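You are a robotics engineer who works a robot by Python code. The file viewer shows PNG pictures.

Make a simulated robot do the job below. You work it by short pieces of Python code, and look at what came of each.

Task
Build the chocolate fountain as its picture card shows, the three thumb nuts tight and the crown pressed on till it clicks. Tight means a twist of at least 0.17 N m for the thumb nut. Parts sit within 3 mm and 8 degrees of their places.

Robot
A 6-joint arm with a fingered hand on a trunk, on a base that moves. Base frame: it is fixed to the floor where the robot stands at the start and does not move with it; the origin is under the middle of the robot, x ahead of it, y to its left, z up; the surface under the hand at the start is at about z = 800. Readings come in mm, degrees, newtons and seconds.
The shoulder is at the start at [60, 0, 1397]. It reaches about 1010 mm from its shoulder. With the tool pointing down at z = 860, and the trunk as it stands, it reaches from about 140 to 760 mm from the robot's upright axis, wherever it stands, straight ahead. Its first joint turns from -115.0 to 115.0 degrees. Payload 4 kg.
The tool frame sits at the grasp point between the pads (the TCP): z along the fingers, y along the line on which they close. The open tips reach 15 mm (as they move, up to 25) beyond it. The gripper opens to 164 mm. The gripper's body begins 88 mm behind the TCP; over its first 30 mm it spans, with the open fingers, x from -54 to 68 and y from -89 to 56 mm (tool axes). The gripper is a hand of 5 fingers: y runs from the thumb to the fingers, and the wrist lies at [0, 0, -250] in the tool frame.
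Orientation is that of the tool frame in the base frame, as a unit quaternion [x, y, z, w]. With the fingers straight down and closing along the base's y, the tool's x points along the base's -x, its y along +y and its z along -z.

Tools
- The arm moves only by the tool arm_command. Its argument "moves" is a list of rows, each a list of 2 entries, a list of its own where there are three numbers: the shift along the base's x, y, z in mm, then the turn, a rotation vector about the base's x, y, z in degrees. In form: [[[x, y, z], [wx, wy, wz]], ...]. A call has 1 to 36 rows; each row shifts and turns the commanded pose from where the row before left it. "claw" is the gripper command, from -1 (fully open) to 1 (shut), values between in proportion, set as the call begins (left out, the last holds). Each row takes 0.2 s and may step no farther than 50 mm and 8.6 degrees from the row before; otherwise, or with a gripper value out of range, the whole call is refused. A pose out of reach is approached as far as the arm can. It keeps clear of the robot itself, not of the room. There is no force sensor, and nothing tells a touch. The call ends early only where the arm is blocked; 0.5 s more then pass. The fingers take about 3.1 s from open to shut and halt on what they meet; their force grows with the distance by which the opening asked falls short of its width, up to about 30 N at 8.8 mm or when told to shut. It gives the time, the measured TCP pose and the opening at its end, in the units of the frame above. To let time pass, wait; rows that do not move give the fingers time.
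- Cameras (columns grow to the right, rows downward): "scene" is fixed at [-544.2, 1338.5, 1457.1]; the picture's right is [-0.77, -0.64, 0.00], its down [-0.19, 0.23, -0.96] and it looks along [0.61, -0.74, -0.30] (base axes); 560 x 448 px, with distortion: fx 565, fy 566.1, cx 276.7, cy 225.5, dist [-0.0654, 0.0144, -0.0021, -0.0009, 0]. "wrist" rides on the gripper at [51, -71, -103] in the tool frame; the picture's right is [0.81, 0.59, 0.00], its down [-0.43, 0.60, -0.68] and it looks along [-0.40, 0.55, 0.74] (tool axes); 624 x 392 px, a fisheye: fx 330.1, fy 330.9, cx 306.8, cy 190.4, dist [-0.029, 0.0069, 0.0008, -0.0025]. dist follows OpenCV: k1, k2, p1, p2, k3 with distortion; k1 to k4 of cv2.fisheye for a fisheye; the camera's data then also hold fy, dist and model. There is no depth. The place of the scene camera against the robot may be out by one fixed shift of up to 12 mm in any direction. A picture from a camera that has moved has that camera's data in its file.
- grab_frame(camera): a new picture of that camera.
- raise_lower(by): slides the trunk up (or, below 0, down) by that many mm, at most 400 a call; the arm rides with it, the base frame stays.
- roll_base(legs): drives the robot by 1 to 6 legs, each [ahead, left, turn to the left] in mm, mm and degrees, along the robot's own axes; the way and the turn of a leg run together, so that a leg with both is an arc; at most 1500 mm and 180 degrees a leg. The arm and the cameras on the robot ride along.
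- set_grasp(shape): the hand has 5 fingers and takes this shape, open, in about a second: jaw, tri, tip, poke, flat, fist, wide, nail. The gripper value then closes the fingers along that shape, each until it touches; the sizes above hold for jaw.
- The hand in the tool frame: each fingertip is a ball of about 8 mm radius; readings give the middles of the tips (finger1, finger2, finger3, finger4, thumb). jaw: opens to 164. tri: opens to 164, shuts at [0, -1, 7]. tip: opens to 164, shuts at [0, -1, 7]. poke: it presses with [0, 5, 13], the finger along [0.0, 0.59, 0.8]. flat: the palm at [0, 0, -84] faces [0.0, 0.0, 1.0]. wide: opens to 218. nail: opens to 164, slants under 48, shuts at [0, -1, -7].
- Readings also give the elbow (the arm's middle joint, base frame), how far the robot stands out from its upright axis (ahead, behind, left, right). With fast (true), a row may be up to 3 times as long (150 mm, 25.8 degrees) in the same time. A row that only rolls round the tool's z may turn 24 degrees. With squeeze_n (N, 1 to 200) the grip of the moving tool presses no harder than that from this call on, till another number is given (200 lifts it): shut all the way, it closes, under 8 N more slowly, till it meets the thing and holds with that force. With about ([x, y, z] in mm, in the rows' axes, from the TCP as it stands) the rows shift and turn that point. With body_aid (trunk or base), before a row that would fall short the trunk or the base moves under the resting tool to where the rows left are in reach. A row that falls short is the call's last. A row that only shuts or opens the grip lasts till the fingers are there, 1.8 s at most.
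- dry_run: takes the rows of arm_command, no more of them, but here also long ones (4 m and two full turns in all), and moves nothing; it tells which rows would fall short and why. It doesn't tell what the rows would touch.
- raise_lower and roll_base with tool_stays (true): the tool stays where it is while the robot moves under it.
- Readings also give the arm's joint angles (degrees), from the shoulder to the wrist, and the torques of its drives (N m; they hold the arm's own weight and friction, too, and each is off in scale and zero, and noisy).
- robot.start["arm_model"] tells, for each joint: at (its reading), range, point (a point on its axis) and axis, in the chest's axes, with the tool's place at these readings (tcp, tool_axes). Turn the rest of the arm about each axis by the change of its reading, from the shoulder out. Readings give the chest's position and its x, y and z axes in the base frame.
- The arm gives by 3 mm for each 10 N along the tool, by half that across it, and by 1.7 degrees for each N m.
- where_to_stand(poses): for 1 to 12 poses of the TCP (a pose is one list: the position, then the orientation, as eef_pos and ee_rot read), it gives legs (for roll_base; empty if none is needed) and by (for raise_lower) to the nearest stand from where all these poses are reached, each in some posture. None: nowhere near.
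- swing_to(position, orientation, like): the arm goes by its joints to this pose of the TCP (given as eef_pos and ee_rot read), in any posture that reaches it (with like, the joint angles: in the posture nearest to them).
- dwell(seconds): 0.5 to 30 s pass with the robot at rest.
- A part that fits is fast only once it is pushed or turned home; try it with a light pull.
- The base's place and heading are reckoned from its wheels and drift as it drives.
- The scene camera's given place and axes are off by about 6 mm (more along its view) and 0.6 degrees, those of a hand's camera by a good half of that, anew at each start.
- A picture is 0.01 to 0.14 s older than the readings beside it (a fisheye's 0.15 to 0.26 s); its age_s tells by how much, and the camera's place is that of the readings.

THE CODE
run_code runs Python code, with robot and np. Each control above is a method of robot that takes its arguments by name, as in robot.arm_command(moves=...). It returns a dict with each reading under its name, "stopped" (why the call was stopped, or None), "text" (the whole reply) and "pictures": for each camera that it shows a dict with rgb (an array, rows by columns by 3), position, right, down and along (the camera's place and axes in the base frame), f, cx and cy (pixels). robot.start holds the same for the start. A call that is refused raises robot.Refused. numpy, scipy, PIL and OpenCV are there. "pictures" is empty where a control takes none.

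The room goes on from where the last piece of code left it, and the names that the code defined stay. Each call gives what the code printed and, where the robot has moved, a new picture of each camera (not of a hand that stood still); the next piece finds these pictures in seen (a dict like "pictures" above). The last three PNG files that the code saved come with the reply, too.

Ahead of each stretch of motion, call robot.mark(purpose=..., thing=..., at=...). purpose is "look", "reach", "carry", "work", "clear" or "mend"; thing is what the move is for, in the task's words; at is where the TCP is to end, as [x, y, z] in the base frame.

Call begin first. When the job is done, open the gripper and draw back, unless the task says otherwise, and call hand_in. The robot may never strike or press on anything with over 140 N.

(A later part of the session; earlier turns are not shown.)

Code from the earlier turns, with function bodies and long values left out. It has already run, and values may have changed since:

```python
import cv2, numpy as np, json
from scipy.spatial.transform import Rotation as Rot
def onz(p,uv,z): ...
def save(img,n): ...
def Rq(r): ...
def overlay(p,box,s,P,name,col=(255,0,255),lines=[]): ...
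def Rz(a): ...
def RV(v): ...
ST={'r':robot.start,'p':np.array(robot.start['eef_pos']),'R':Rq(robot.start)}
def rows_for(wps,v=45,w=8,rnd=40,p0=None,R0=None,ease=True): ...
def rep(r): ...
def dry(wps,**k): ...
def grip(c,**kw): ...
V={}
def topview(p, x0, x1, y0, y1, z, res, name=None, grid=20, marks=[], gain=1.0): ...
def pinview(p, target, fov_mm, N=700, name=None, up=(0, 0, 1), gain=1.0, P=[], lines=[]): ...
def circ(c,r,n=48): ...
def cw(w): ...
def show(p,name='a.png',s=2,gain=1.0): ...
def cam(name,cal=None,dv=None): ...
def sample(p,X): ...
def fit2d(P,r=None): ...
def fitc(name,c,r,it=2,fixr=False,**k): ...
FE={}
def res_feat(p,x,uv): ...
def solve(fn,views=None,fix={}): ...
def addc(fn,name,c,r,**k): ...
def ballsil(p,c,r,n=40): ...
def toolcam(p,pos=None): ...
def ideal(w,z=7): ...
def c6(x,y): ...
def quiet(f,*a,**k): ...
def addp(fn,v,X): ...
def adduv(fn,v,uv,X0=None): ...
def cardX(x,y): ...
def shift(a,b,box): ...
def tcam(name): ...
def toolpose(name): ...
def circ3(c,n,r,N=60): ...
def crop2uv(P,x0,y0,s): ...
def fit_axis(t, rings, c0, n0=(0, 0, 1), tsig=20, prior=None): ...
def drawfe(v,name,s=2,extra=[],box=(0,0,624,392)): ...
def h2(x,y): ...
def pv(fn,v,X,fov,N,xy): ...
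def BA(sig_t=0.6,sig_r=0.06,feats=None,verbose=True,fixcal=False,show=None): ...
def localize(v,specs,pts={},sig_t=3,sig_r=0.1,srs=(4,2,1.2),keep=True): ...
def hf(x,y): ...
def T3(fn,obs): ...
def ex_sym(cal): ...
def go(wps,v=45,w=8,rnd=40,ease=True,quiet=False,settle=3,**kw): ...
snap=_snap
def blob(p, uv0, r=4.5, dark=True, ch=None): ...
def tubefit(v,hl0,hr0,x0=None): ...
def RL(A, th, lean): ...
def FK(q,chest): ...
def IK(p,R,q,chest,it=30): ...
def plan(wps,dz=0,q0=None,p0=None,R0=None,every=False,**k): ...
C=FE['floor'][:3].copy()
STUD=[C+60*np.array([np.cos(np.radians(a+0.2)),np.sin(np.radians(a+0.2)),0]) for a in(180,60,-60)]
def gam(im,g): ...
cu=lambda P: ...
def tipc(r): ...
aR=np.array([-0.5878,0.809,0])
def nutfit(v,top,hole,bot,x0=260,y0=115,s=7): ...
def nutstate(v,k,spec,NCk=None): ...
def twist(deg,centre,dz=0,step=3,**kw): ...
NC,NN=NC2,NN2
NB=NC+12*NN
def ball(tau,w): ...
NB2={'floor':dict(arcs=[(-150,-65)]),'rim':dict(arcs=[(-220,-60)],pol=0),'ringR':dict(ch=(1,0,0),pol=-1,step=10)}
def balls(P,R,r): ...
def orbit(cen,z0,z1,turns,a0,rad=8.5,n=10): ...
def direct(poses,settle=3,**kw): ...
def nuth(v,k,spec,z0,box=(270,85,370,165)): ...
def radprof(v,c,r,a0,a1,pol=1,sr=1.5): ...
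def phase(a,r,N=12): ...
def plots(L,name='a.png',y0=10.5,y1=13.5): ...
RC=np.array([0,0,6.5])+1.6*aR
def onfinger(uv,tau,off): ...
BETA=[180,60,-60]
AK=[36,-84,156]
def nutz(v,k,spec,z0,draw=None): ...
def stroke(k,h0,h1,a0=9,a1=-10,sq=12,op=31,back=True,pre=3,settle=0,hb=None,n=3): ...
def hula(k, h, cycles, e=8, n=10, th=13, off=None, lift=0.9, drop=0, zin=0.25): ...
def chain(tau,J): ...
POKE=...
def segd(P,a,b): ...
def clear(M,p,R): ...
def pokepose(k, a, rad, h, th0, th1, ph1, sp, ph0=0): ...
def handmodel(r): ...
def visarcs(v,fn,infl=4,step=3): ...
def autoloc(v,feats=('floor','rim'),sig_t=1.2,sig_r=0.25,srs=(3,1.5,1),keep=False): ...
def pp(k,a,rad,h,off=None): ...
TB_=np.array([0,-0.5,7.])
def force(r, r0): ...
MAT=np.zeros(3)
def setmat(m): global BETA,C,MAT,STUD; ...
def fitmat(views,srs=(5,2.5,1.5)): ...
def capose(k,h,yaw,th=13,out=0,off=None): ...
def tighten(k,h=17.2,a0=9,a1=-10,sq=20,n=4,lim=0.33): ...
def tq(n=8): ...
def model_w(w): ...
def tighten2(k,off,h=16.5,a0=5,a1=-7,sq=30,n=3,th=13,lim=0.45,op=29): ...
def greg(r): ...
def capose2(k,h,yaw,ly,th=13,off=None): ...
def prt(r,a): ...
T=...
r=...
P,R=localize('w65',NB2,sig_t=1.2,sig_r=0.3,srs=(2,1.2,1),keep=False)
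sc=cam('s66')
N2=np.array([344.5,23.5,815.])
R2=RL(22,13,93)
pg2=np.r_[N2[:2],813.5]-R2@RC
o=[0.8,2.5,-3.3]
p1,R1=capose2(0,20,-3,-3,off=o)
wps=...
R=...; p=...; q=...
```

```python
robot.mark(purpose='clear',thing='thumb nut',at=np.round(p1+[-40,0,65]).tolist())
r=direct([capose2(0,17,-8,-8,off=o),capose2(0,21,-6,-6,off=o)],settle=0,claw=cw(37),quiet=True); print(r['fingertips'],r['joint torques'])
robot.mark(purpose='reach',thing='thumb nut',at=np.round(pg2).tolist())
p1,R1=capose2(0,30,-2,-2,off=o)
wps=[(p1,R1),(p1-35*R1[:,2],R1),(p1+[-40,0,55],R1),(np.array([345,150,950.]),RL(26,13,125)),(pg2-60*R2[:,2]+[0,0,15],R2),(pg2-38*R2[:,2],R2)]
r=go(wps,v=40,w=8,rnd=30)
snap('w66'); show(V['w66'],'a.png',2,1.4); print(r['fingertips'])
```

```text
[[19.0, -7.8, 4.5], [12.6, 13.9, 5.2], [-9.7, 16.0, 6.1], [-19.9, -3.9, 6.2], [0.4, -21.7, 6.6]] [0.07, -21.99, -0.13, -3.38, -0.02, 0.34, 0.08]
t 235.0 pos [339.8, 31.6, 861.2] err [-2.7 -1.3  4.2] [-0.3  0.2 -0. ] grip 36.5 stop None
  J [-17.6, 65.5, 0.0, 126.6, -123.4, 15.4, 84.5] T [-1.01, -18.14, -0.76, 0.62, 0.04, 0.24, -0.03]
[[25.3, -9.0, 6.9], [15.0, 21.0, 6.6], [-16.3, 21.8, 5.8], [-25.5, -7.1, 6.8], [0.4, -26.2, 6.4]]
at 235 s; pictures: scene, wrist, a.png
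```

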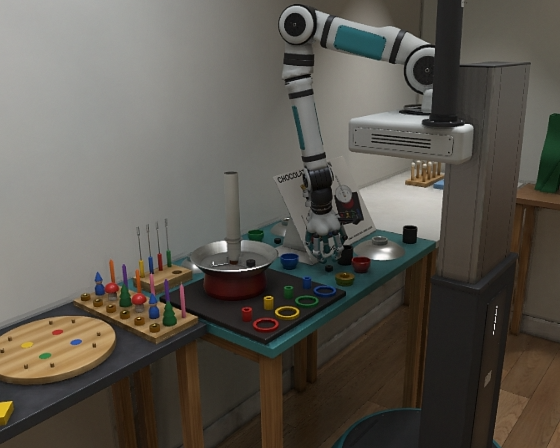

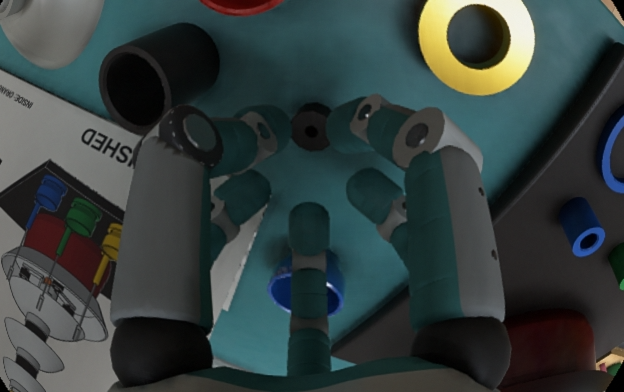

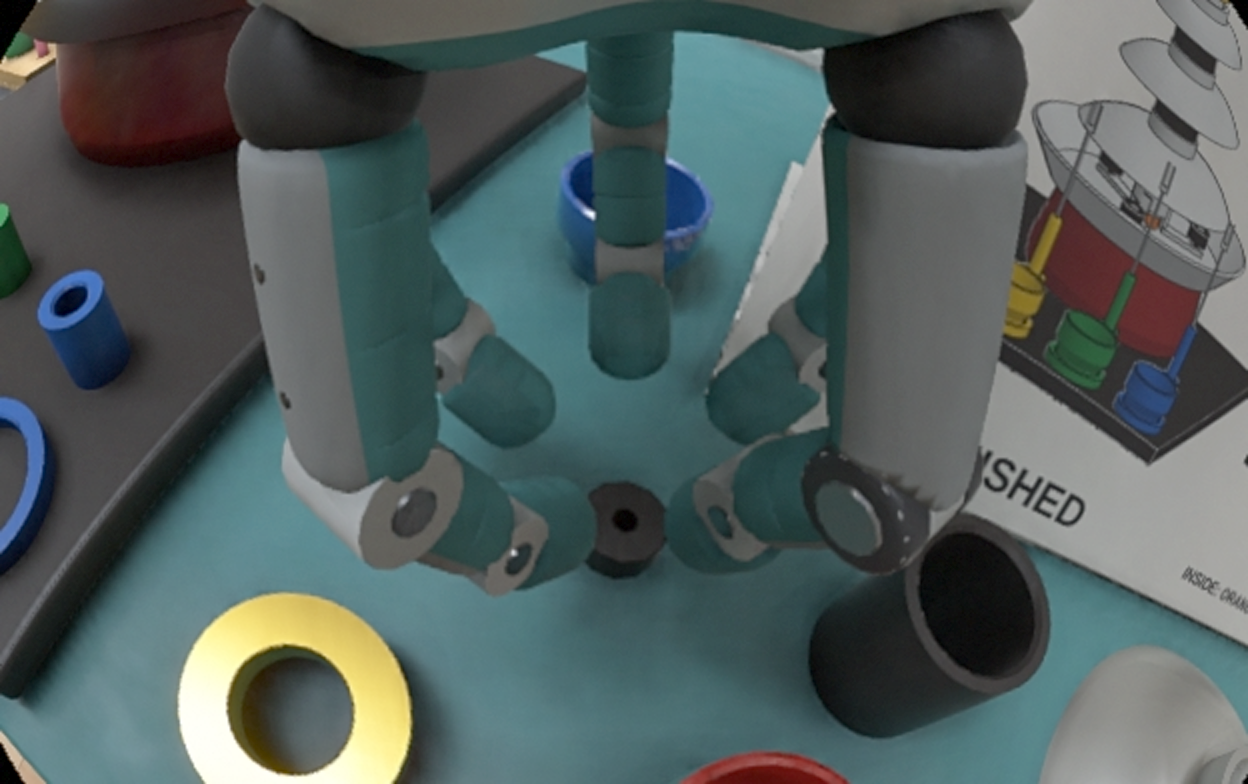

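```python
def uvf(x,y,s=2): return np.array([623-((x+0.5)/s-0.5),391-((y+0.5)/s-0.5)])
p=cam('w66')
for z in (815,816,817): print(z,onz(p,[uvf(624.5,520)],z))
a=gam(overlay(p,(280,95,345,160),10,[],'a.png',lines=[circ(np.r_[onz(p,[uvf(624.5,520)],816)[0]],11.8)]),1.9); save(a,'a.png')
print(toolpose('w66')[0],{k:np.round(v,1) for k,v in FE.items()})
```

```text
815 [[344.88352328  24.53333717 815.        ]]
816 [[344.31140831  24.52194756 816.        ]]
817 [[343.73929334  24.51055796 817.        ]]
[341.03370189  32.31029697 861.35712261] {'seal_o': array([ 365.5, -334.9,  809. ,   14.1]), 'seal_i': array([ 365.4, -335. ,  808.1,    5.6]), 'rim': array([457.9, 315.9, 915.1, 119.9]), 'floor': array([457.6, 315.7, 891.5,  92.7]), 'cupB': array([459.2,  70.8, 835.5,  29. ]), 'ringR': array([243.2, 438.5, 825.3,  30.2]), 'ringY': array([242.9, 356.4, 825.4,  30.4]), 'ringG': array([242.6, 275.5, 825.4,  30.1]), 'ringB': array([242.8, 193.9, 825. ,  30.1]), 'crown': array([257.5,  70.7, 821.3,  28. ]), 'sockG': array([303.5, 274.3, 845.7]), 'sockB': array([302.4, 193. , 845.1]), 'sockY': array([303.7, 355.7, 845.1]), 'sockR': array([303.8, 438.1, 845.2]), 'nut1': array([345.4,  76. , 814.9]), 'nut2': array([344.3,  23.5, 815.2]), 'cF': array([ 414.2, -106. ,  819.1]), 'cA': array([ 413.7, -358.1,  820.5]), 'cG': array([443. , -95.5, 869.5]), 'cM': array([ 433.7, -154.9,  853.5]), 'cS': array([ 468.7, -102.1,  914.1]), 'cT': array([ 544.5, -189. , 1052.6]), 'cR': array([444.5, -21.6, 872.2]), 'cY': array([ 452.1, -301. ,  875.8]), 'stud1b': array([396.5, 315.9, 891.5]), 'k1': array([443.1, 543.4, 792.7]), 'k2': array([502.6, 539. , 798.9]), 'k3': array([563.7, 539.9, 799.7]), 'k4': array([617.4, 533.9, 808.2]), 'k5': array([674.4, 532.3, 810.5]), 'k6': array([735.6, 534.7, 808.6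]), 'k7': array([725.7, 527.9, 903.1]), 'k8': array([598.4,  21.3, 799.2]), 'k9': array([ 677.4, -202.6,  835.9]), 'augtop': array([ 653.7,  356.2, 1033.5]), 'augrack': array([653.5, 354.9, 828.2]), 'fGtop': array([706.3, 338.9, 878.4]), 'fGtip': array([706.6, 339.6, 979.1]), 'fGbot': array([706.5, 338.8, 827. ]), 'fBtop': array([706.4, 407. , 878.4]), 'fYtop': array([706. , 441.3, 878.1]), 'fYbot': array([704.2, 441.4, 827.7]), 'fRtop': array([705.9, 372.9, 878.5]), 'tubetop': array([ 694.6,   91.5, 1048.8]), 't3top': array([690.8, 246.2, 842.3]), 'seal2': array([456.5, 315.3, 902.4,  13.9]), 'h1': array([635. ,  92.6, 801.1]), 'h2': array([726.9, 142.4, 800.7]), 'h3': array([724.1,  38.1, 801.4]), 'tubetopc': array([ 694.5,   91.6, 1049.1,   17.7]), 'nut1c': array([344.9,  75.9, 814.9,  12.4]), 'nut2c': array([344.3,  23.8, 814.9,  12.3])}
at 235 s; pictures: a.png
```

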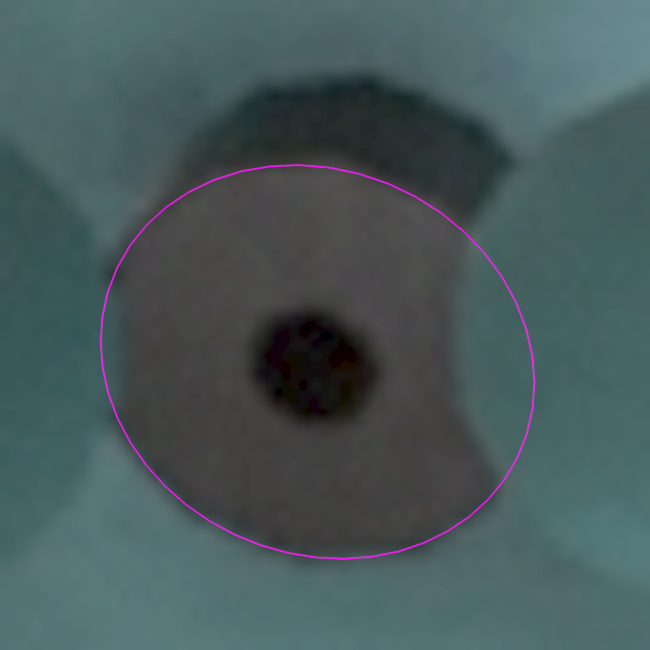

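```python
ST['p']=ST['p']+np.array([-1.5,-0.7,4.2]); print(ST['p'])
N2=np.array([344.6,24.4,815.7]); pg2=np.r_[N2[:2],813.5]-R2@RC
robot.mark(purpose='reach',thing='thumb nut',at=np.round(pg2).tolist())
r=go([(pg2-12*R2[:,2],R2),(pg2,R2)],v=14,rnd=5,settle=1)
r=grip(1,squeeze_n=8)
snap('w67'); show(V['w67'],'a.png',2,1.6)
```

```text
[340.99190178  32.21059979 861.17663887]
t 236.5 pos [343.7, 24.2, 819.7] err [ 0.7 -1.1 -0.3] [-0.2  0.3 -0.2] grip 37.0 stop None
  J [-15.9, 72.5, 0.0, 121.0, -128.9, 16.5, 88.4] T [0.61, -17.25, -0.21, 0.27, -0.05, 0.39, 0.04]
t 237.6 pos [343.8, 24.0, 819.6] err [ 0.8 -1.3 -0.4] [-0.3  0.3 -0.2] grip 20.8 stop None
  J [-15.9, 72.6, 0.0, 121.0, -128.7, 16.5, 88.2] T [-0.38, -17.24, -0.46, 0.99, 0.04, 0.34, 0.02]
  tips [[17.8, -5.9, 7.3], [11.3, 16.0, 5.6], [-11.0, 16.2, 7.1], [-18.1, -6.5, 7.3], [0.1, -19.6, 7.1]]
at 238 s; pictures: scene, wrist, a.png
```

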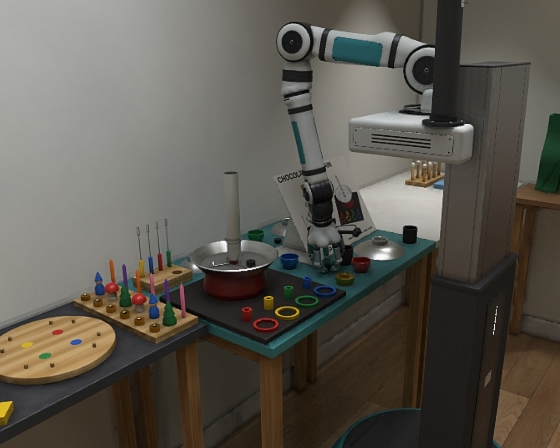

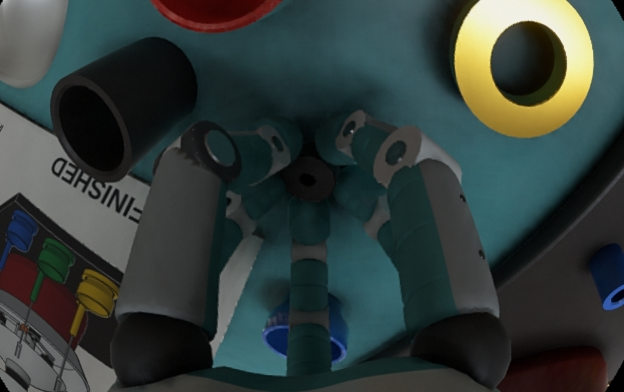

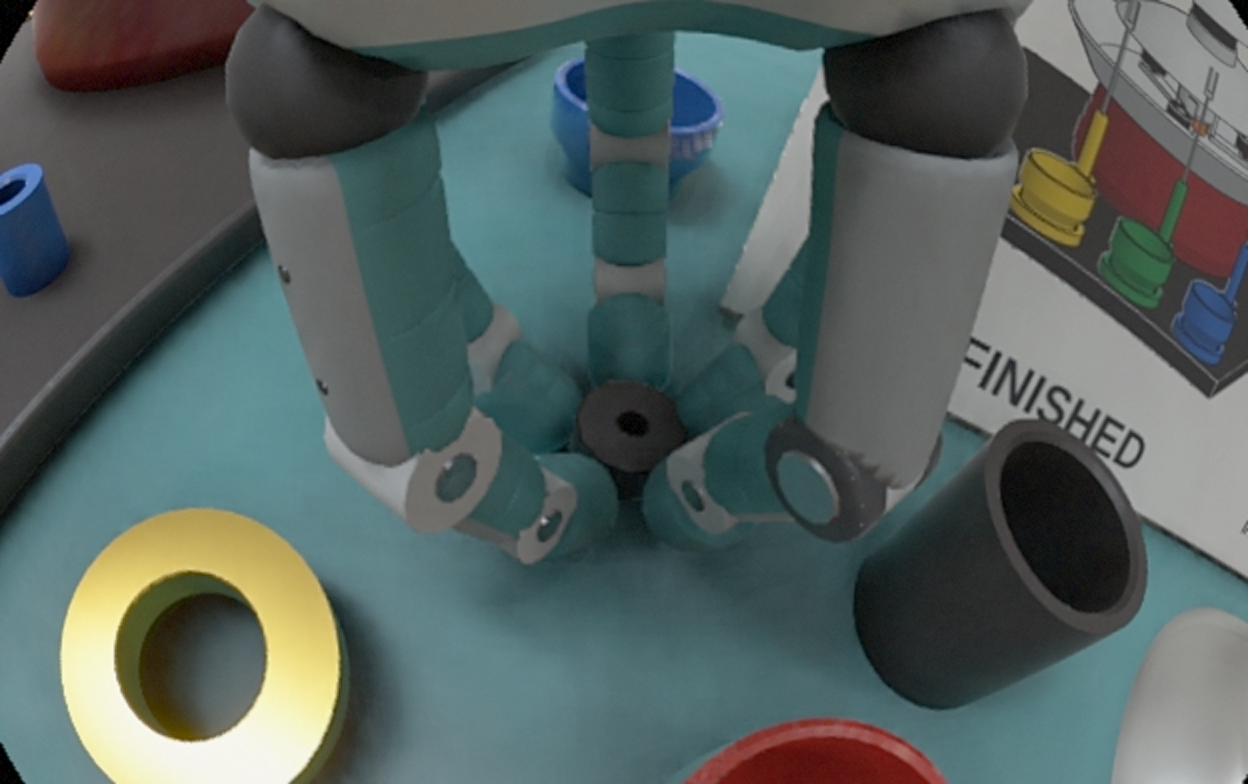

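```python
def pol(az,r,z): return np.array([C[0]+r*np.cos(np.radians(az)),C[1]+r*np.sin(np.radians(az)),z])
def chk(wps,M=None,p0=None,R0=None,**k):
    M=handmodel(ST['r']) if M is None else M
    rows,poses=rows_for(wps,v=8,w=2,p0=p0,R0=R0,ease=False,**k); c=np.array([clear(M,p+1.6*R@aR,R) for p,R in poses])
    i,j=c[:,0].argmin(),c[:,1].argmin(); print('tube',round(c[i,0],1),np.round(poses[i][0]),'bowl',round(c[j,1],1),np.round(poses[j][0])); return c
Z=np.zeros(3)
pe,Re=capose(1,42,5,off=Z)
wps=[(pg2+[0,0,30],R2),(np.array([338,130,955.]),RL(16,13,93)),(pol(180,120,970),RL(5,13,88)),(pol(125,120,970),RL(-3,13,75)),(pol(75,105,962),RL(-7,13,65)),(pe,Re)]
plan(wps,rnd=50); c=chk(wps,rnd=50); print(np.round(c[::3,0])); print(np.round(c[::3,1]))
print(NC,NN,NB)
```

```text
end [-43.  69.  74.  -6.  49.  19.] min [ -54.   48.   69. -128.   12.   19.] max [-16.  71. 131.  -5.  53.  88.] step 7.0 err 0.0
tube 4.3 [487. 369. 940.] bowl 20.4 [486. 397. 953.]
[203. 200. 187. 173. 160. 147. 136. 122. 106.  90.  74.  60.  50.  41.
  33.  30.  32.  37.  41.  37.  33.  29.  27.  31.  32.  23.   4.]
[113. 115. 106.  95.  82.  73.  69.  64.  57.  48.  40.  33.  30.  31.
  33.  34.  35.  36.  35.  34.  33.  32.  30.  28.  23.  21.  22.]
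[-2.56693881  1.66931712  4.0546974 ] [ 0.15653445 -0.0398514   0.98686819] [-0.68852535  1.19110028 15.89711571]
at 238 s; pictures: none, as the robot has not moved
```

```python
pe,Re=capose(1,42,3,out=3,off=Z)
wps[-1]=(pe,Re)
robot.mark(purpose='carry',thing='thumb nut',at=np.round(capose(1,20,0)[0]).tolist())
r=go(wps,v=38,w=8,rnd=50)
snap('w68'); show(V['w68'],'a.png',2,1.6); print(r['fingertips']); P,R=autoloc('w68')
b=gam(overlay(cam('w68'),(250,90,370,220),7,[STUD[1]+[0,0,14]],'b.png'),1.9); save(b,'b.png')
```

```text
t 242.0 pos [487.5, 368.7, 933.9] err [-1.3 -2.8 -6. ] [-0.2  0.2 -0.2] grip 18.9 stop None
  J [-42.5, 69.7, 0.0, 74.0, -5.5, 48.8, 20.7] T [-0.32, -25.62, -0.51, -6.87, 0.06, 0.45, 0.1]
[[16.1, -5.7, 6.7], [10.9, 13.6, 5.1], [-9.9, 14.7, 6.3], [-17.6, -5.1, 6.2], [-0.5, -16.8, 7.2]]
w68 dv [ 0.48  0.04  0.02 -0.01  0.9   1.96] {'floor': (25, 25, 0.17), 'rim': (30, 30, 0.21)} tcp [488.4 370.4 935.8] cmd [488.8 371.5 939.9]
at 242 s; pictures: scene, wrist, a.png, b.png
```

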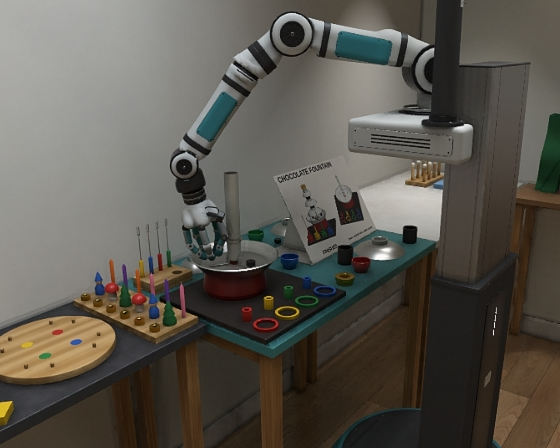

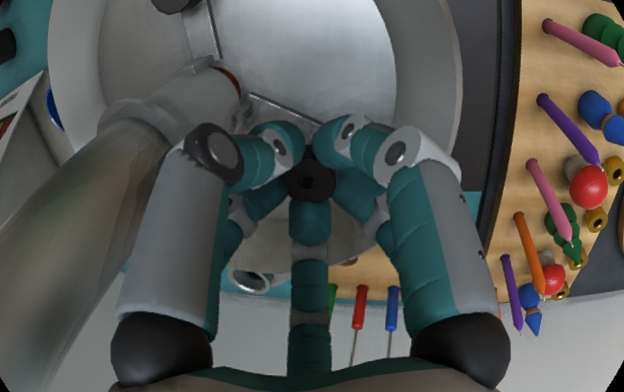

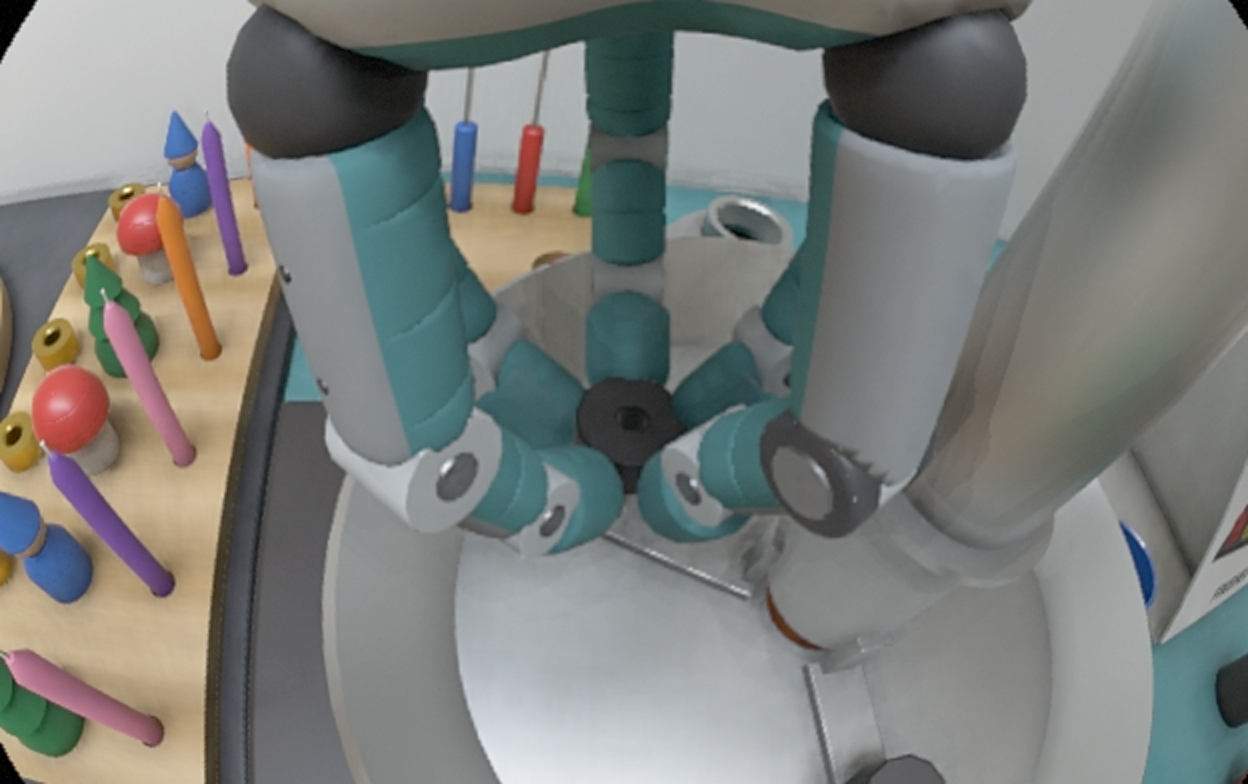

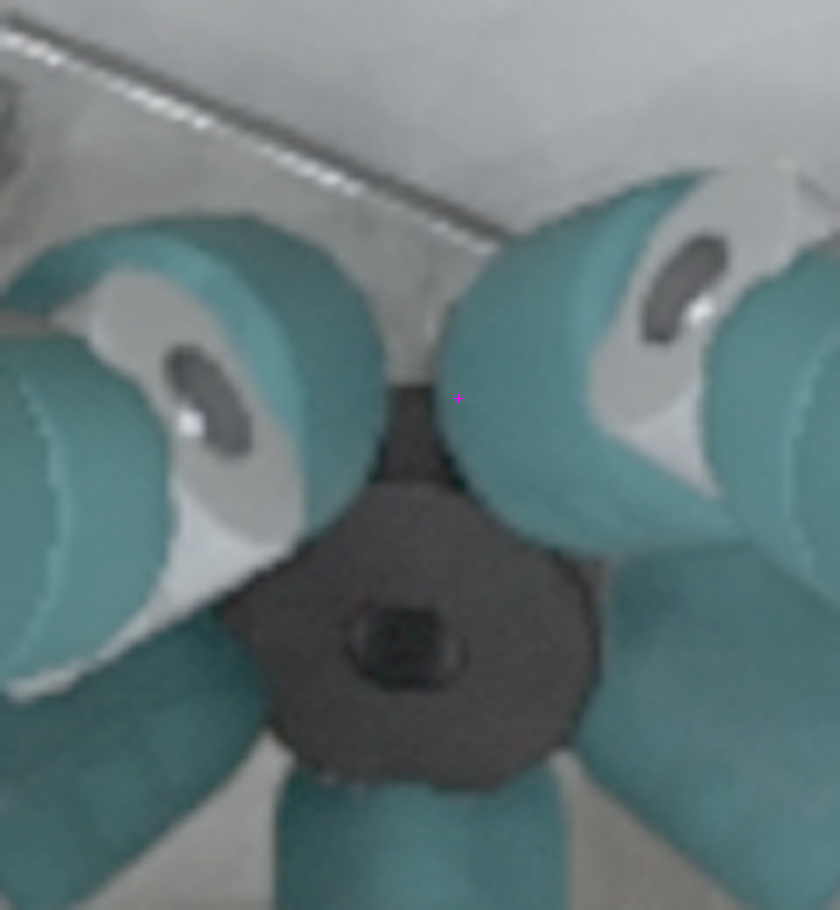

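```python
top=[(380,481),(410,478),(440,484),(597,640),(588,695),(560,742),(520,772),(480,790),(440,792),(320,778),(288,752),(222,640)][:-1]
hole=[(350,645),(464,648),(405,602),(408,691),(365,672),(450,675),(448,618)]
NC,NN=nutfit('w68',top,hole,[(410,386)],x0=250,y0=90,s=7); NB=NC+12*NN
P,R=toolpose('w68'); print(NC,NN,'world n',R@NN,'top',P+R@NC-STUD[1],'bottom',P+R@NB-STUD[1])
b=gam(overlay(cam('w68'),(250,90,370,220),7,[],'b.png',lines=[circ3(P+R@NC,R@NN,11.8),circ3(P+R@NC,R@NN,3.2),circ3(P+R@NB,R@NN,11.8)]),1.9); save(b,'b.png')
im=topview(cam('w68'),380,520,280,420,894.5,0.16,'a.png',gain=1.5,marks=[tuple(s_[:2]) for s_ in STUD]+[(C[0],C[1],20)])
for k in (0,1):
    e=np.array([np.cos(np.radians(BETA[k])),np.sin(np.radians(BETA[k]))]); n=np.array([-e[1],e[0]])
    for o_ in(-10,0,10):
        A_=C[:2]+20*e+o_*n; B_=C[:2]+70*e+o_*n
        cv2.line(im,(int((420-A_[1])/.16),int((520-A_[0])/.16)),(int((420-B_[1])/.16),int((520-B_[0])/.16)),(255,0,255),1)
save(im,'a.png')
```

```text
fit [ 4.9042e+02  3.6898e+02  9.3229e+02 -7.8500e+00 -5.4000e-01] sd [0.54 0.25 0.77 1.85 0.93] rms 0.18
[-1.73237953  1.82807332  3.43550986] [-0.00270397  0.13286163  0.99113091] world n [ 0.00937803 -0.13649795 -0.99059596] top [ 2.24849008  1.59497134 40.81518231] bottom [ 2.36102641 -0.04300404 28.92803075]
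at 242 s; pictures: b.png, a.png
```

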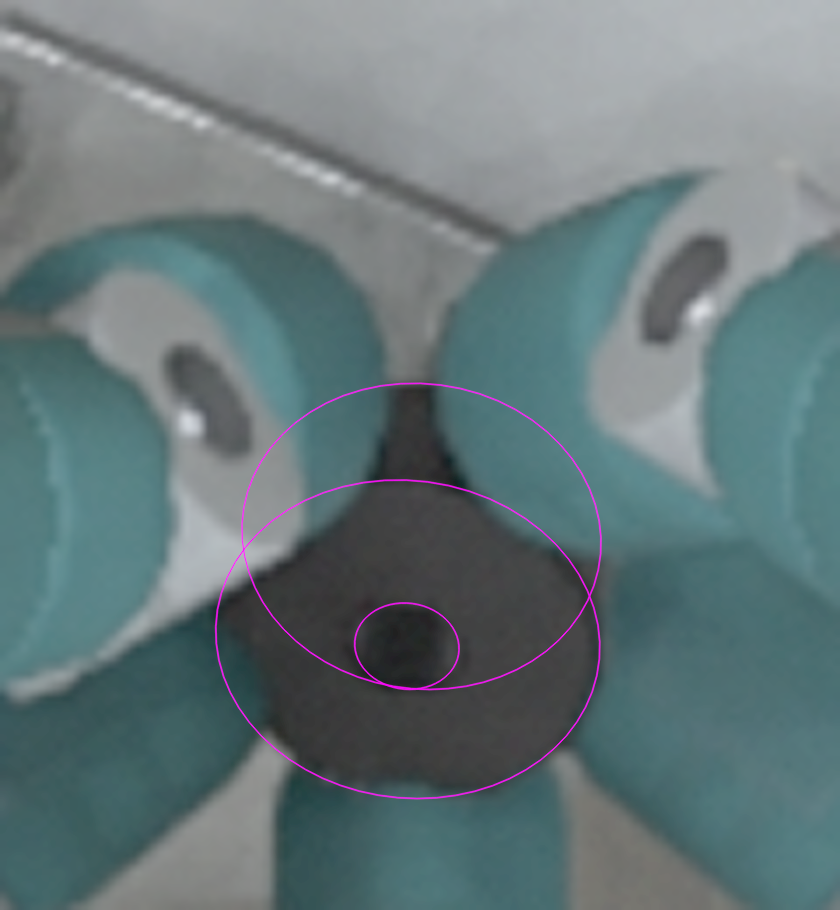

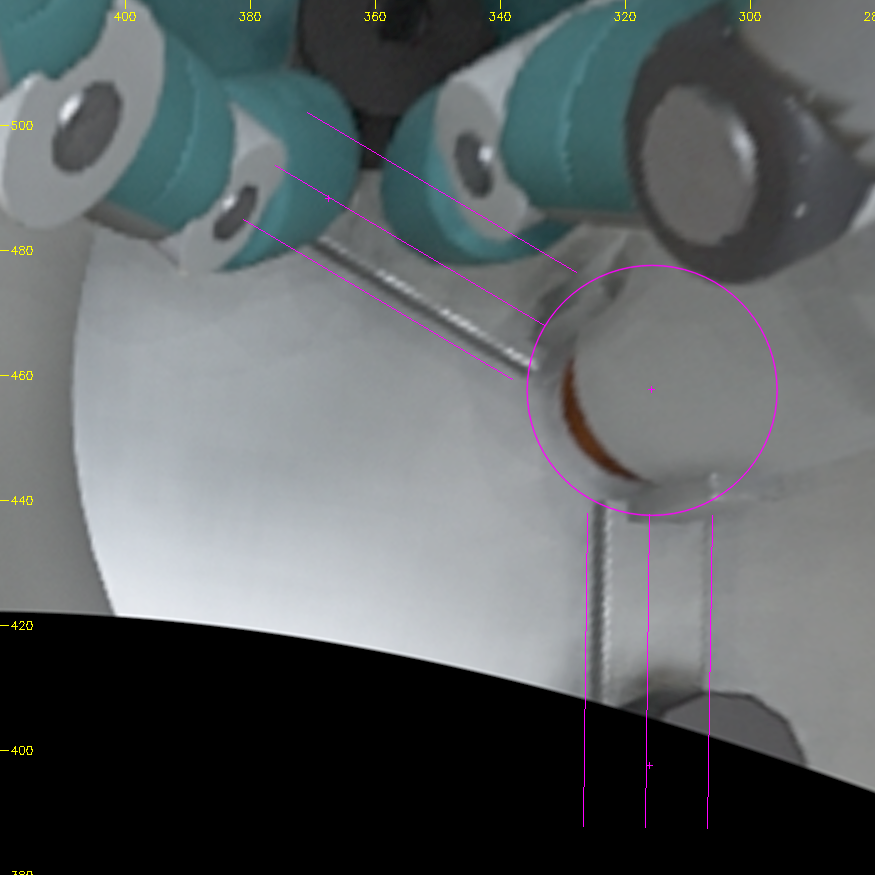

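```python
def seen_err(v): 
    P,R=toolpose(v); return ST['p']-P, ST['R']@R.T
dP,dR=seen_err('w68'); print(dP,np.degrees(Rot.from_matrix(dR).as_rotvec()))
NL=NC+15.6*NN
M=handmodel(ST['r'])
Rn=RV([3,0,0])@RL(AK[1]+MAT[2]+4,13,BETA[1]+4)
print('nut axis',Rn@NN)
for yaw in (2,0,-4,-8,-10,-12):
    R_=Rz(yaw)@Rn; p_=STUD[1]+[0,0,7.8]-R_@NL; print(yaw,np.round(clear(M,p_+1.6*R_@aR,R_),1),end='; ')
def nutpose(k,zb,R,dP,dR=np.eye(3),xy=(0,0)): return STUD[k]+[xy[0],xy[1],zb]-R@NL+dP,dR@R
robot.mark(purpose='carry',thing='thumb nut',at=np.round(nutpose(1,7.8,Rn,dP)[0]).tolist())
r=go([nutpose(1,16.5,Rn,dP,dR)],v=5,w=2)
snap('w69'); P,R=autoloc('w69'); print('neck',P+R@NL-STUD[1],'n',R@NN,r['fingertips'])
b=gam(overlay(cam('w69'),(250,90,370,220),7,[],'b.png',lines=[circ3(P+R@NC,R@NN,11.8),circ3(P+R@NC,R@NN,3.2),circ3(P+R@NB,R@NN,11.8)]),1.9); save(b,'b.png')
```

```text
[0.4118393  1.1291029  4.15823123] [-0.4033562  -0.28312739  0.36232581]
nut axis [ 0.01765571 -0.09111894 -0.99568349]
2 [1.2 9.6]; 0 [2.5 9.5]; -4 [3.4 9.3]; -8 [3.5 9.3]; -10 [2.4 9.3]; -12 [1.  9.3]; t 243.1 pos [486.4, 369.8, 926.5] err [ 0.2 -1.4 -4.7] [-0.3  0.1 -0.4] grip 19.0 stop None
  J [-42.3, 69.3, 0.0, 76.0, -4.4, 45.1, 18.4] T [-0.05, -25.8, -0.39, -5.59, -0.15, 0.43, 0.07]
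w69 dv [ 0.51  0.19 -0.01  0.18 -0.62  2.05] {'floor': (26, 26, 0.15), 'rim': (32, 33, 0.19)} tcp [485.9 370.4 928.4] cmd [486.2 371.2 931.2]
neck [ 0.07707393  0.29566255 17.90893412] n [ 0.01951773 -0.09478862 -0.99530607] [[16.1, -5.7, 6.7], [10.9, 13.6, 5.1], [-11.0, 15.7, 5.8], [-16.7, -6.2, 6.4], [-0.5, -16.8, 7.2]]
at 243 s; pictures: scene, wrist, b.png
```

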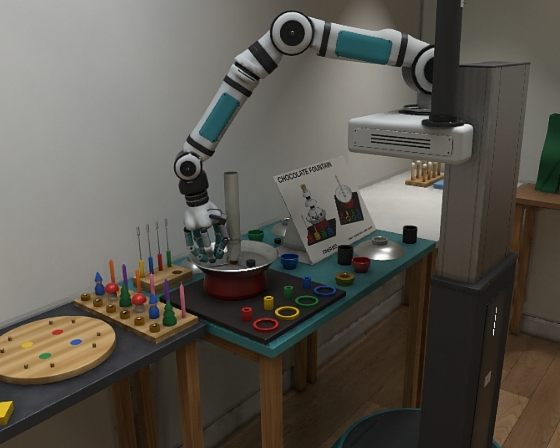

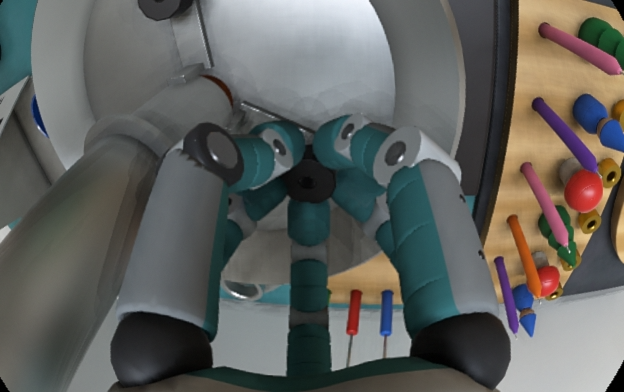

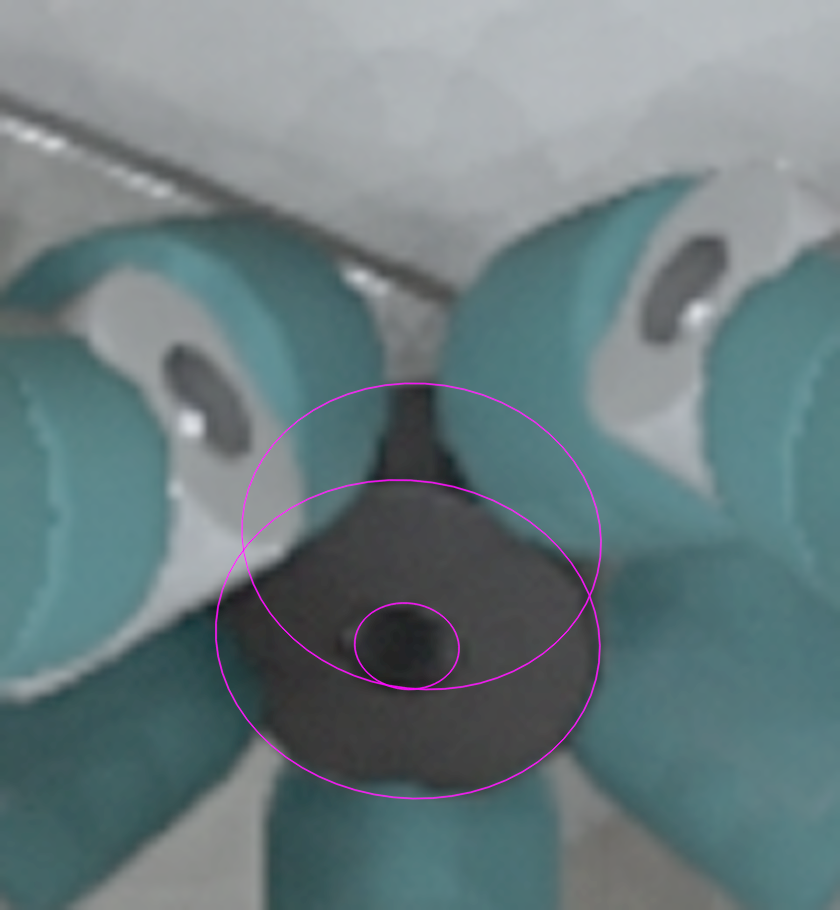

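```python
dP,dR=seen_err('w69'); rfree=ST['r']
r=direct([nutpose(1,z,Rn,dP,dR,xy=(0.0,y_)) for z,y_ in[(15,0.2),(12,0),(9,-0.2),(6.3,-0.4)]])
snap('w70'); P,R=autoloc('w70'); print('neck',P+R@NL-STUD[1],'top',P+R@NC-STUD[1],'n',R@NN,r['fingertips'],force(r,rfree))
b=gam(overlay(cam('w70'),(250,90,370,220),7,[],'b.png',lines=[circ3(P+R@NC,R@NN,11.8),circ3(P+R@NC,R@NN,3.2),circ3(P+R@NB,R@NN,11.8)]),1.9); save(b,'b.png')
```

```text
t 244.6 pos [486.2, 368.2, 918.5] err [ 0.  -2.2 -1.1] [-0.2  0.3  0.1] grip 19.3 stop None
  J [-42.0, 70.7, 0.0, 74.9, -3.9, 44.8, 17.1] T [1.19, -23.45, -0.13, -7.07, -0.52, -0.4, 0.11]
w70 dv [ 0.57  0.07 -0.01  0.12 -0.97  1.6 ] {'floor': (28, 28, 0.14), 'rim': (31, 31, 0.2)} tcp [485.8 369.5 919.2] cmd [486.2 370.4 919.6]
neck [-0.10464451 -0.55563434  8.70319743] top [-0.3346038   0.85983216 24.23714649] n [ 0.01474098 -0.09073503 -0.99576597] [[16.0, -6.0, 6.7], [8.8, 13.8, 4.5], [-11.3, 14.0, 5.8], [-16.7, -6.2, 6.4], [-0.5, -18.0, 6.8]] [-3.5 -0.3  4.7]
at 245 s; pictures: scene, wrist, b.png
```

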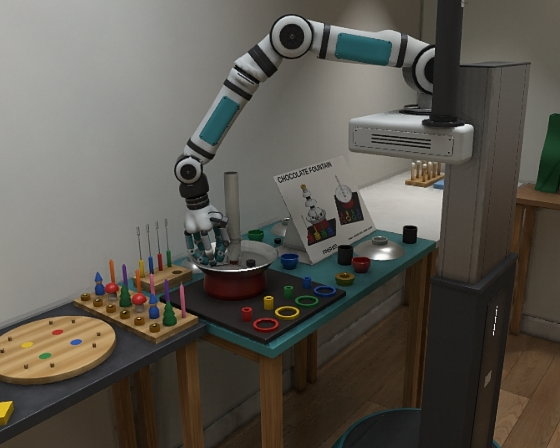

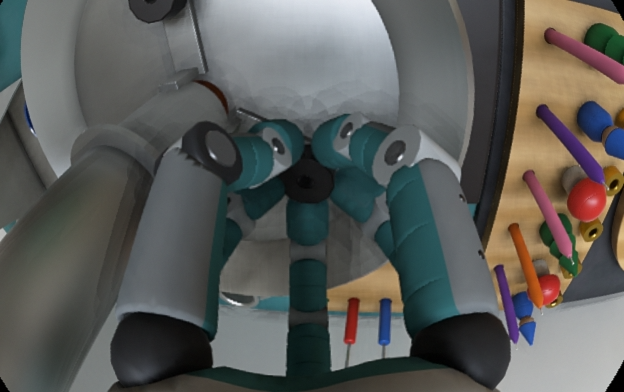

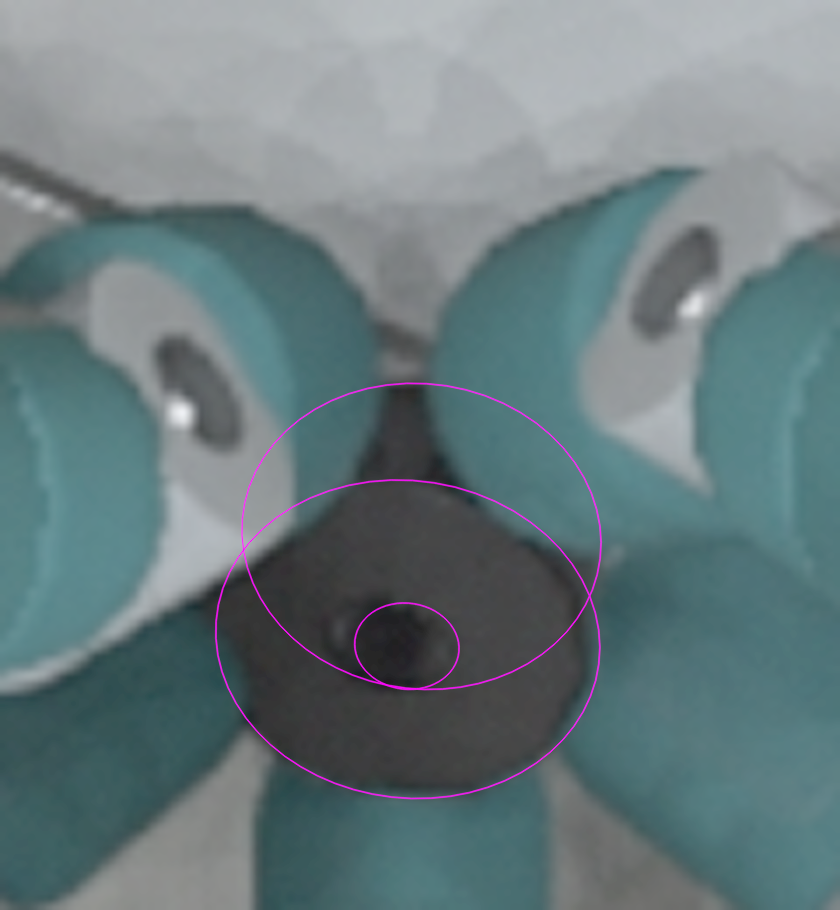

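```python
robot.mark(purpose='work',thing='thumb nut',at=np.round(ST['p']).tolist())
r=direct(twist(-11,STUD[1]+dP,dz=-0.8,step=4),settle=1); print(force(r,rfree))
p0_,R0_=ST['p'].copy(),ST['R'].copy()
r=direct([(p0_+[0,0,3],R0_),(p0_+[0,0,6.5],R0_)],settle=3); print(force(r,rfree))
snap('w71'); P,R=autoloc('w71'); print('top',P+R@NC-STUD[1],r['fingertips'])
b=gam(overlay(cam('w71'),(250,90,370,220),7,[],'b.png',lines=[circ3(P+R@NC,R@NN,11.8),circ(STUD[1]+[0,0,23.4],3.2)]),1.9); save(b,'b.png')
```

```text
t 245.6 pos [486.7, 368.4, 918.5] err [ 0.  -2.4 -0.3] [-0.1 -0.1 -0.4] grip 19.0 stop None
  J [-41.2, 70.9, 0.0, 74.6, -1.3, 45.1, 25.8] T [-0.24, -24.82, -0.78, -7.69, 0.06, -1.27, 0.0]
[-3.7 -4.6  6.2]
t 246.6 pos [485.0, 369.5, 919.3] err [-1.7 -1.3 -6. ] [-0.1 -0.1 -0.4] grip 18.3 stop None
  J [-41.3, 70.4, 0.0, 75.3, -1.4, 44.7, 25.9] T [-0.91, -29.61, -0.15, -8.46, 0.2, -0.41, 0.02]
[-1.7 -4.1 -3.3]
w71 dv [ 0.77  0.1  -0.02 -0.33  0.15  2.72] {'floor': (34, 34, 0.14), 'rim': (31, 31, 0.17)} tcp [485.7 369.9 921. ] cmd [486.7 370.8 925.3]
top [-0.69719492  0.93912288 25.96118285] [[16.1, -5.1, 7.4], [10.0, 14.6, 6.2], [-11.5, 14.9, 6.4], [-17.7, -6.3, 7.8], [-0.5, -18.0, 6.8]]
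at 247 s; pictures: scene, wrist, b.png
```

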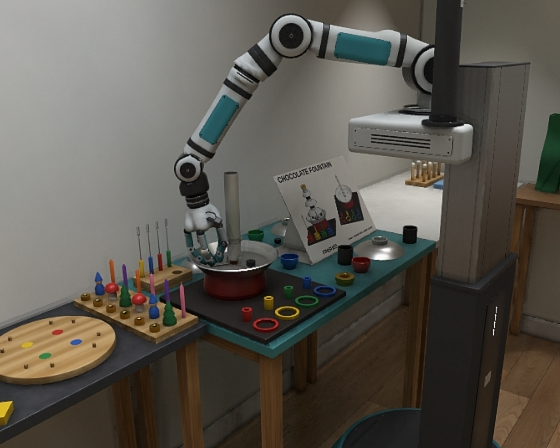

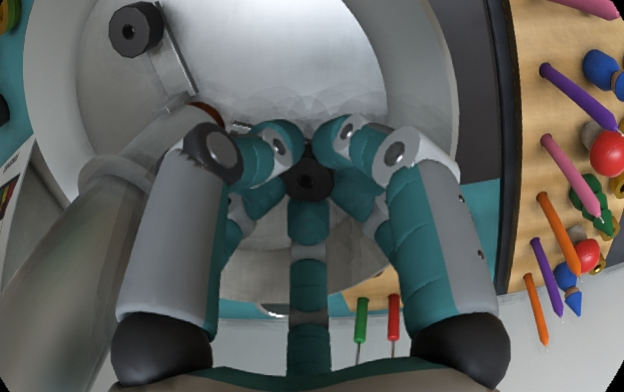

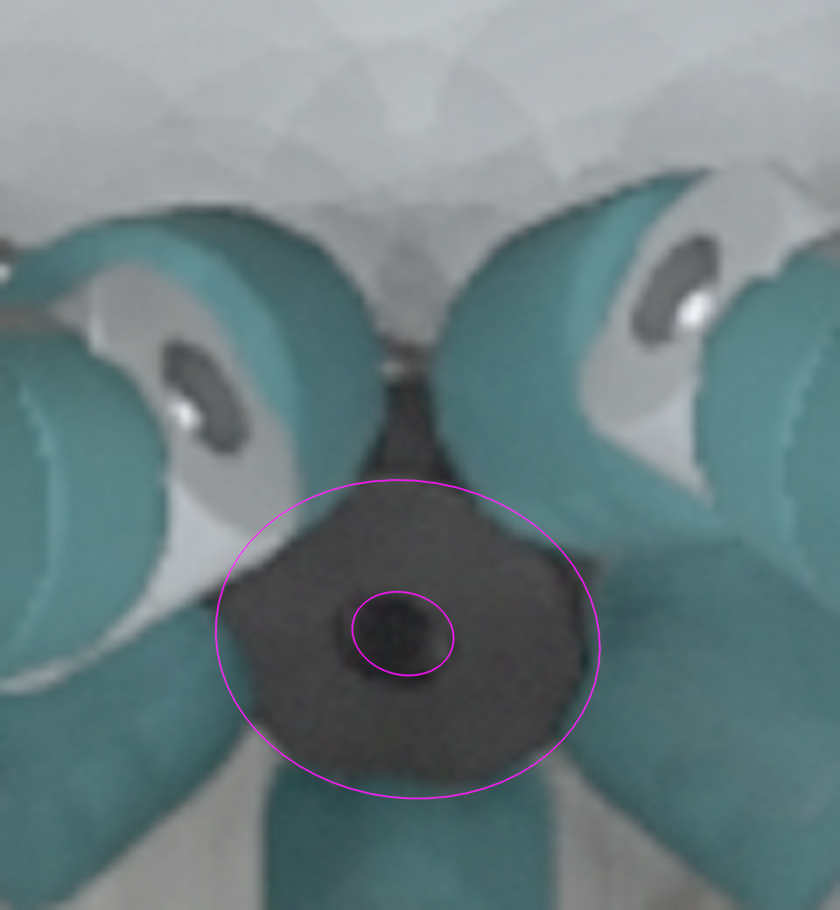

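```python
pc,Rc=ST['p'].copy(),ST['R'].copy()
Rp=pp(1,90,24,35)[1]; ps=pol(66,128,985)
Rm=Rz(4)@Rc
w1=[(pc+[0,0,8],Rm),(pc+[5,8,32],Rm),(ps+[-8,-12,-12],RL(0,17,60)),(ps,Rp)]
chk(w1,M=model_w(35),rnd=20); plan(w1,rnd=20)
print('open jaw',clear(model_w(164),ps,Rp),'poke',clear(POKE,ps,Rp))
w2=[pp(1,90,27,45,off=np.array([0.4,1,3.5])),pp(1,90,26,30,off=np.array([0.4,1,3.5]))]
chk(w2,M=POKE,p0=ps,R0=Rp,rnd=15)
print([np.round(clear(POKE,pp(1,a,19,17.5,off=Z)[0]+1.6*pp(1,a,19,17.5)[1]@aR,pp(1,a,19,17.5)[1]),1).tolist() for a in range(0,360,45)])
```

```text
tube 1.2 [487. 371. 929.] bowl 10.1 [487. 371. 929.]
end [-46.  83.  39.  -5.  80. -11.] min [-46.  67.  39.  -5.  45. -11.] max [-41.  83.  76.  -2.  80.  24.] step 2.3 err 0.0
open jaw (np.float64(15.382274703682043), np.float64(64.54418220259289)) poke (np.float64(81.56620967824436), np.float64(54.266591827948126))
tube 27.2 [466. 384. 932.] bowl 15.7 [466. 384. 932.]
[[27.3, 7.8], [28.4, 3.7], [21.1, -0.7], [10.3, -1.7], [4.3, -1.8], [10.2, -1.7], [9.9, -0.8], [16.5, 3.7]]
at 247 s; pictures: none, as the robot has not moved
```

```python
robot.mark(purpose='clear',thing='thumb nut',at=np.round(ps).tolist())
r=direct([(pc+[0,0,-1],Rc),(pc+[0,0,1],Rc)],settle=0,claw=cw(35),quiet=True); print(r['fingertips'])
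ps=pol(68,115,975); Rs=RL(12,15,62); print(clear(model_w(164),ps,Rs),clear(model_w(60),ps,Rs))
r=go([(pc+[1,1,10],Rm),(pc+[6,9,30],Rm),(ps,Rs)],v=25,rnd=15,settle=0)
r=robot.set_grasp(shape='poke'); ST['r']=r; rep(r)
robot.mark(purpose='reach',thing='thumb nut',at=np.round(pp(1,90,24,20)[0]).tolist())
PO=np.array([0.4,1,3.5])
w2=[pp(1,90,28,45,off=PO),pp(1,90,27,27,off=PO)]
chk(w2,M=POKE,rnd=15)
r=go(w2,v=25,rnd=15)
snap('w72'); P,R=autoloc('w72'); print('ball',P+R@(TB_+1.6*aR)-STUD[1],'want',pp(1,90,27,27,off=Z)[0]+R@(TB_+1.6*aR)-STUD[1],r['fingertips']); show(V['w72'],'a.png',2,1.6)
```

```text
[[18.1, -5.7, 6.8], [11.4, 16.8, 5.6], [-12.4, 16.4, 6.1], [-21.2, -7.1, 8.8], [-0.2, -20.4, 7.3]]
(np.float64(15.10196691822005), np.float64(52.340021500532934)) (np.float64(40.70891055623561), np.float64(41.0286558303485))
t 249.2 pos [500.3, 420.4, 971.8] err [-0.4 -2.  -3.2] [-0.3 -0.1 -0.2] grip 35.5 stop None
  J [-45.5, 72.3, 0.0, 61.4, -5.1, 60.8, 0.7] T [0.03, -27.22, 0.2, -7.33, -0.29, 0.5, 0.06]
t 250.8 pos [500.3, 419.9, 971.7] err [-0.4 -2.5 -3.3] [-0.2 -0.1 -0.4] grip 0.1 stop None
  J [-45.4, 72.3, 0.0, 61.5, -5.1, 60.7, 0.8] T [-0.21, -27.6, -0.27, -7.8, -0.06, 0.48, 0.08]
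tube 27.2 [466. 384. 929.] bowl 13.0 [466. 384. 929.]
t 252.6 pos [464.6, 385.6, 924.2] err [-1.   1.2 -4.5] [-0.3  0.1 -0.4] grip 0.1 stop None
  J [-45.8, 77.9, 0.0, 60.4, -5.7, 64.4, -9.5] T [0.11, -26.98, -0.29, -7.4, -0.14, 0.54, 0.11]
w72 dv [-0.01  0.06 -0.01  0.27 -0.99  0.43] {'floor': (22, 24, 0.15), 'rim': (13, 13, 0.21)} tcp [465.2 385.2 926.3] cmd [465.6 384.4 928.7]
ball [-23.21685622  15.61650324  28.03297397] want [-23.21728835  13.79303805  27.01142927] [[25.8, -7.6, -31.9], [16.0, 22.2, -31.7], [-15.4, 21.8, -30.9], [-25.8, -7.9, -32.1], [-0.1, -0.7, 6.1]]
at 253 s; pictures: scene, wrist, a.png
```

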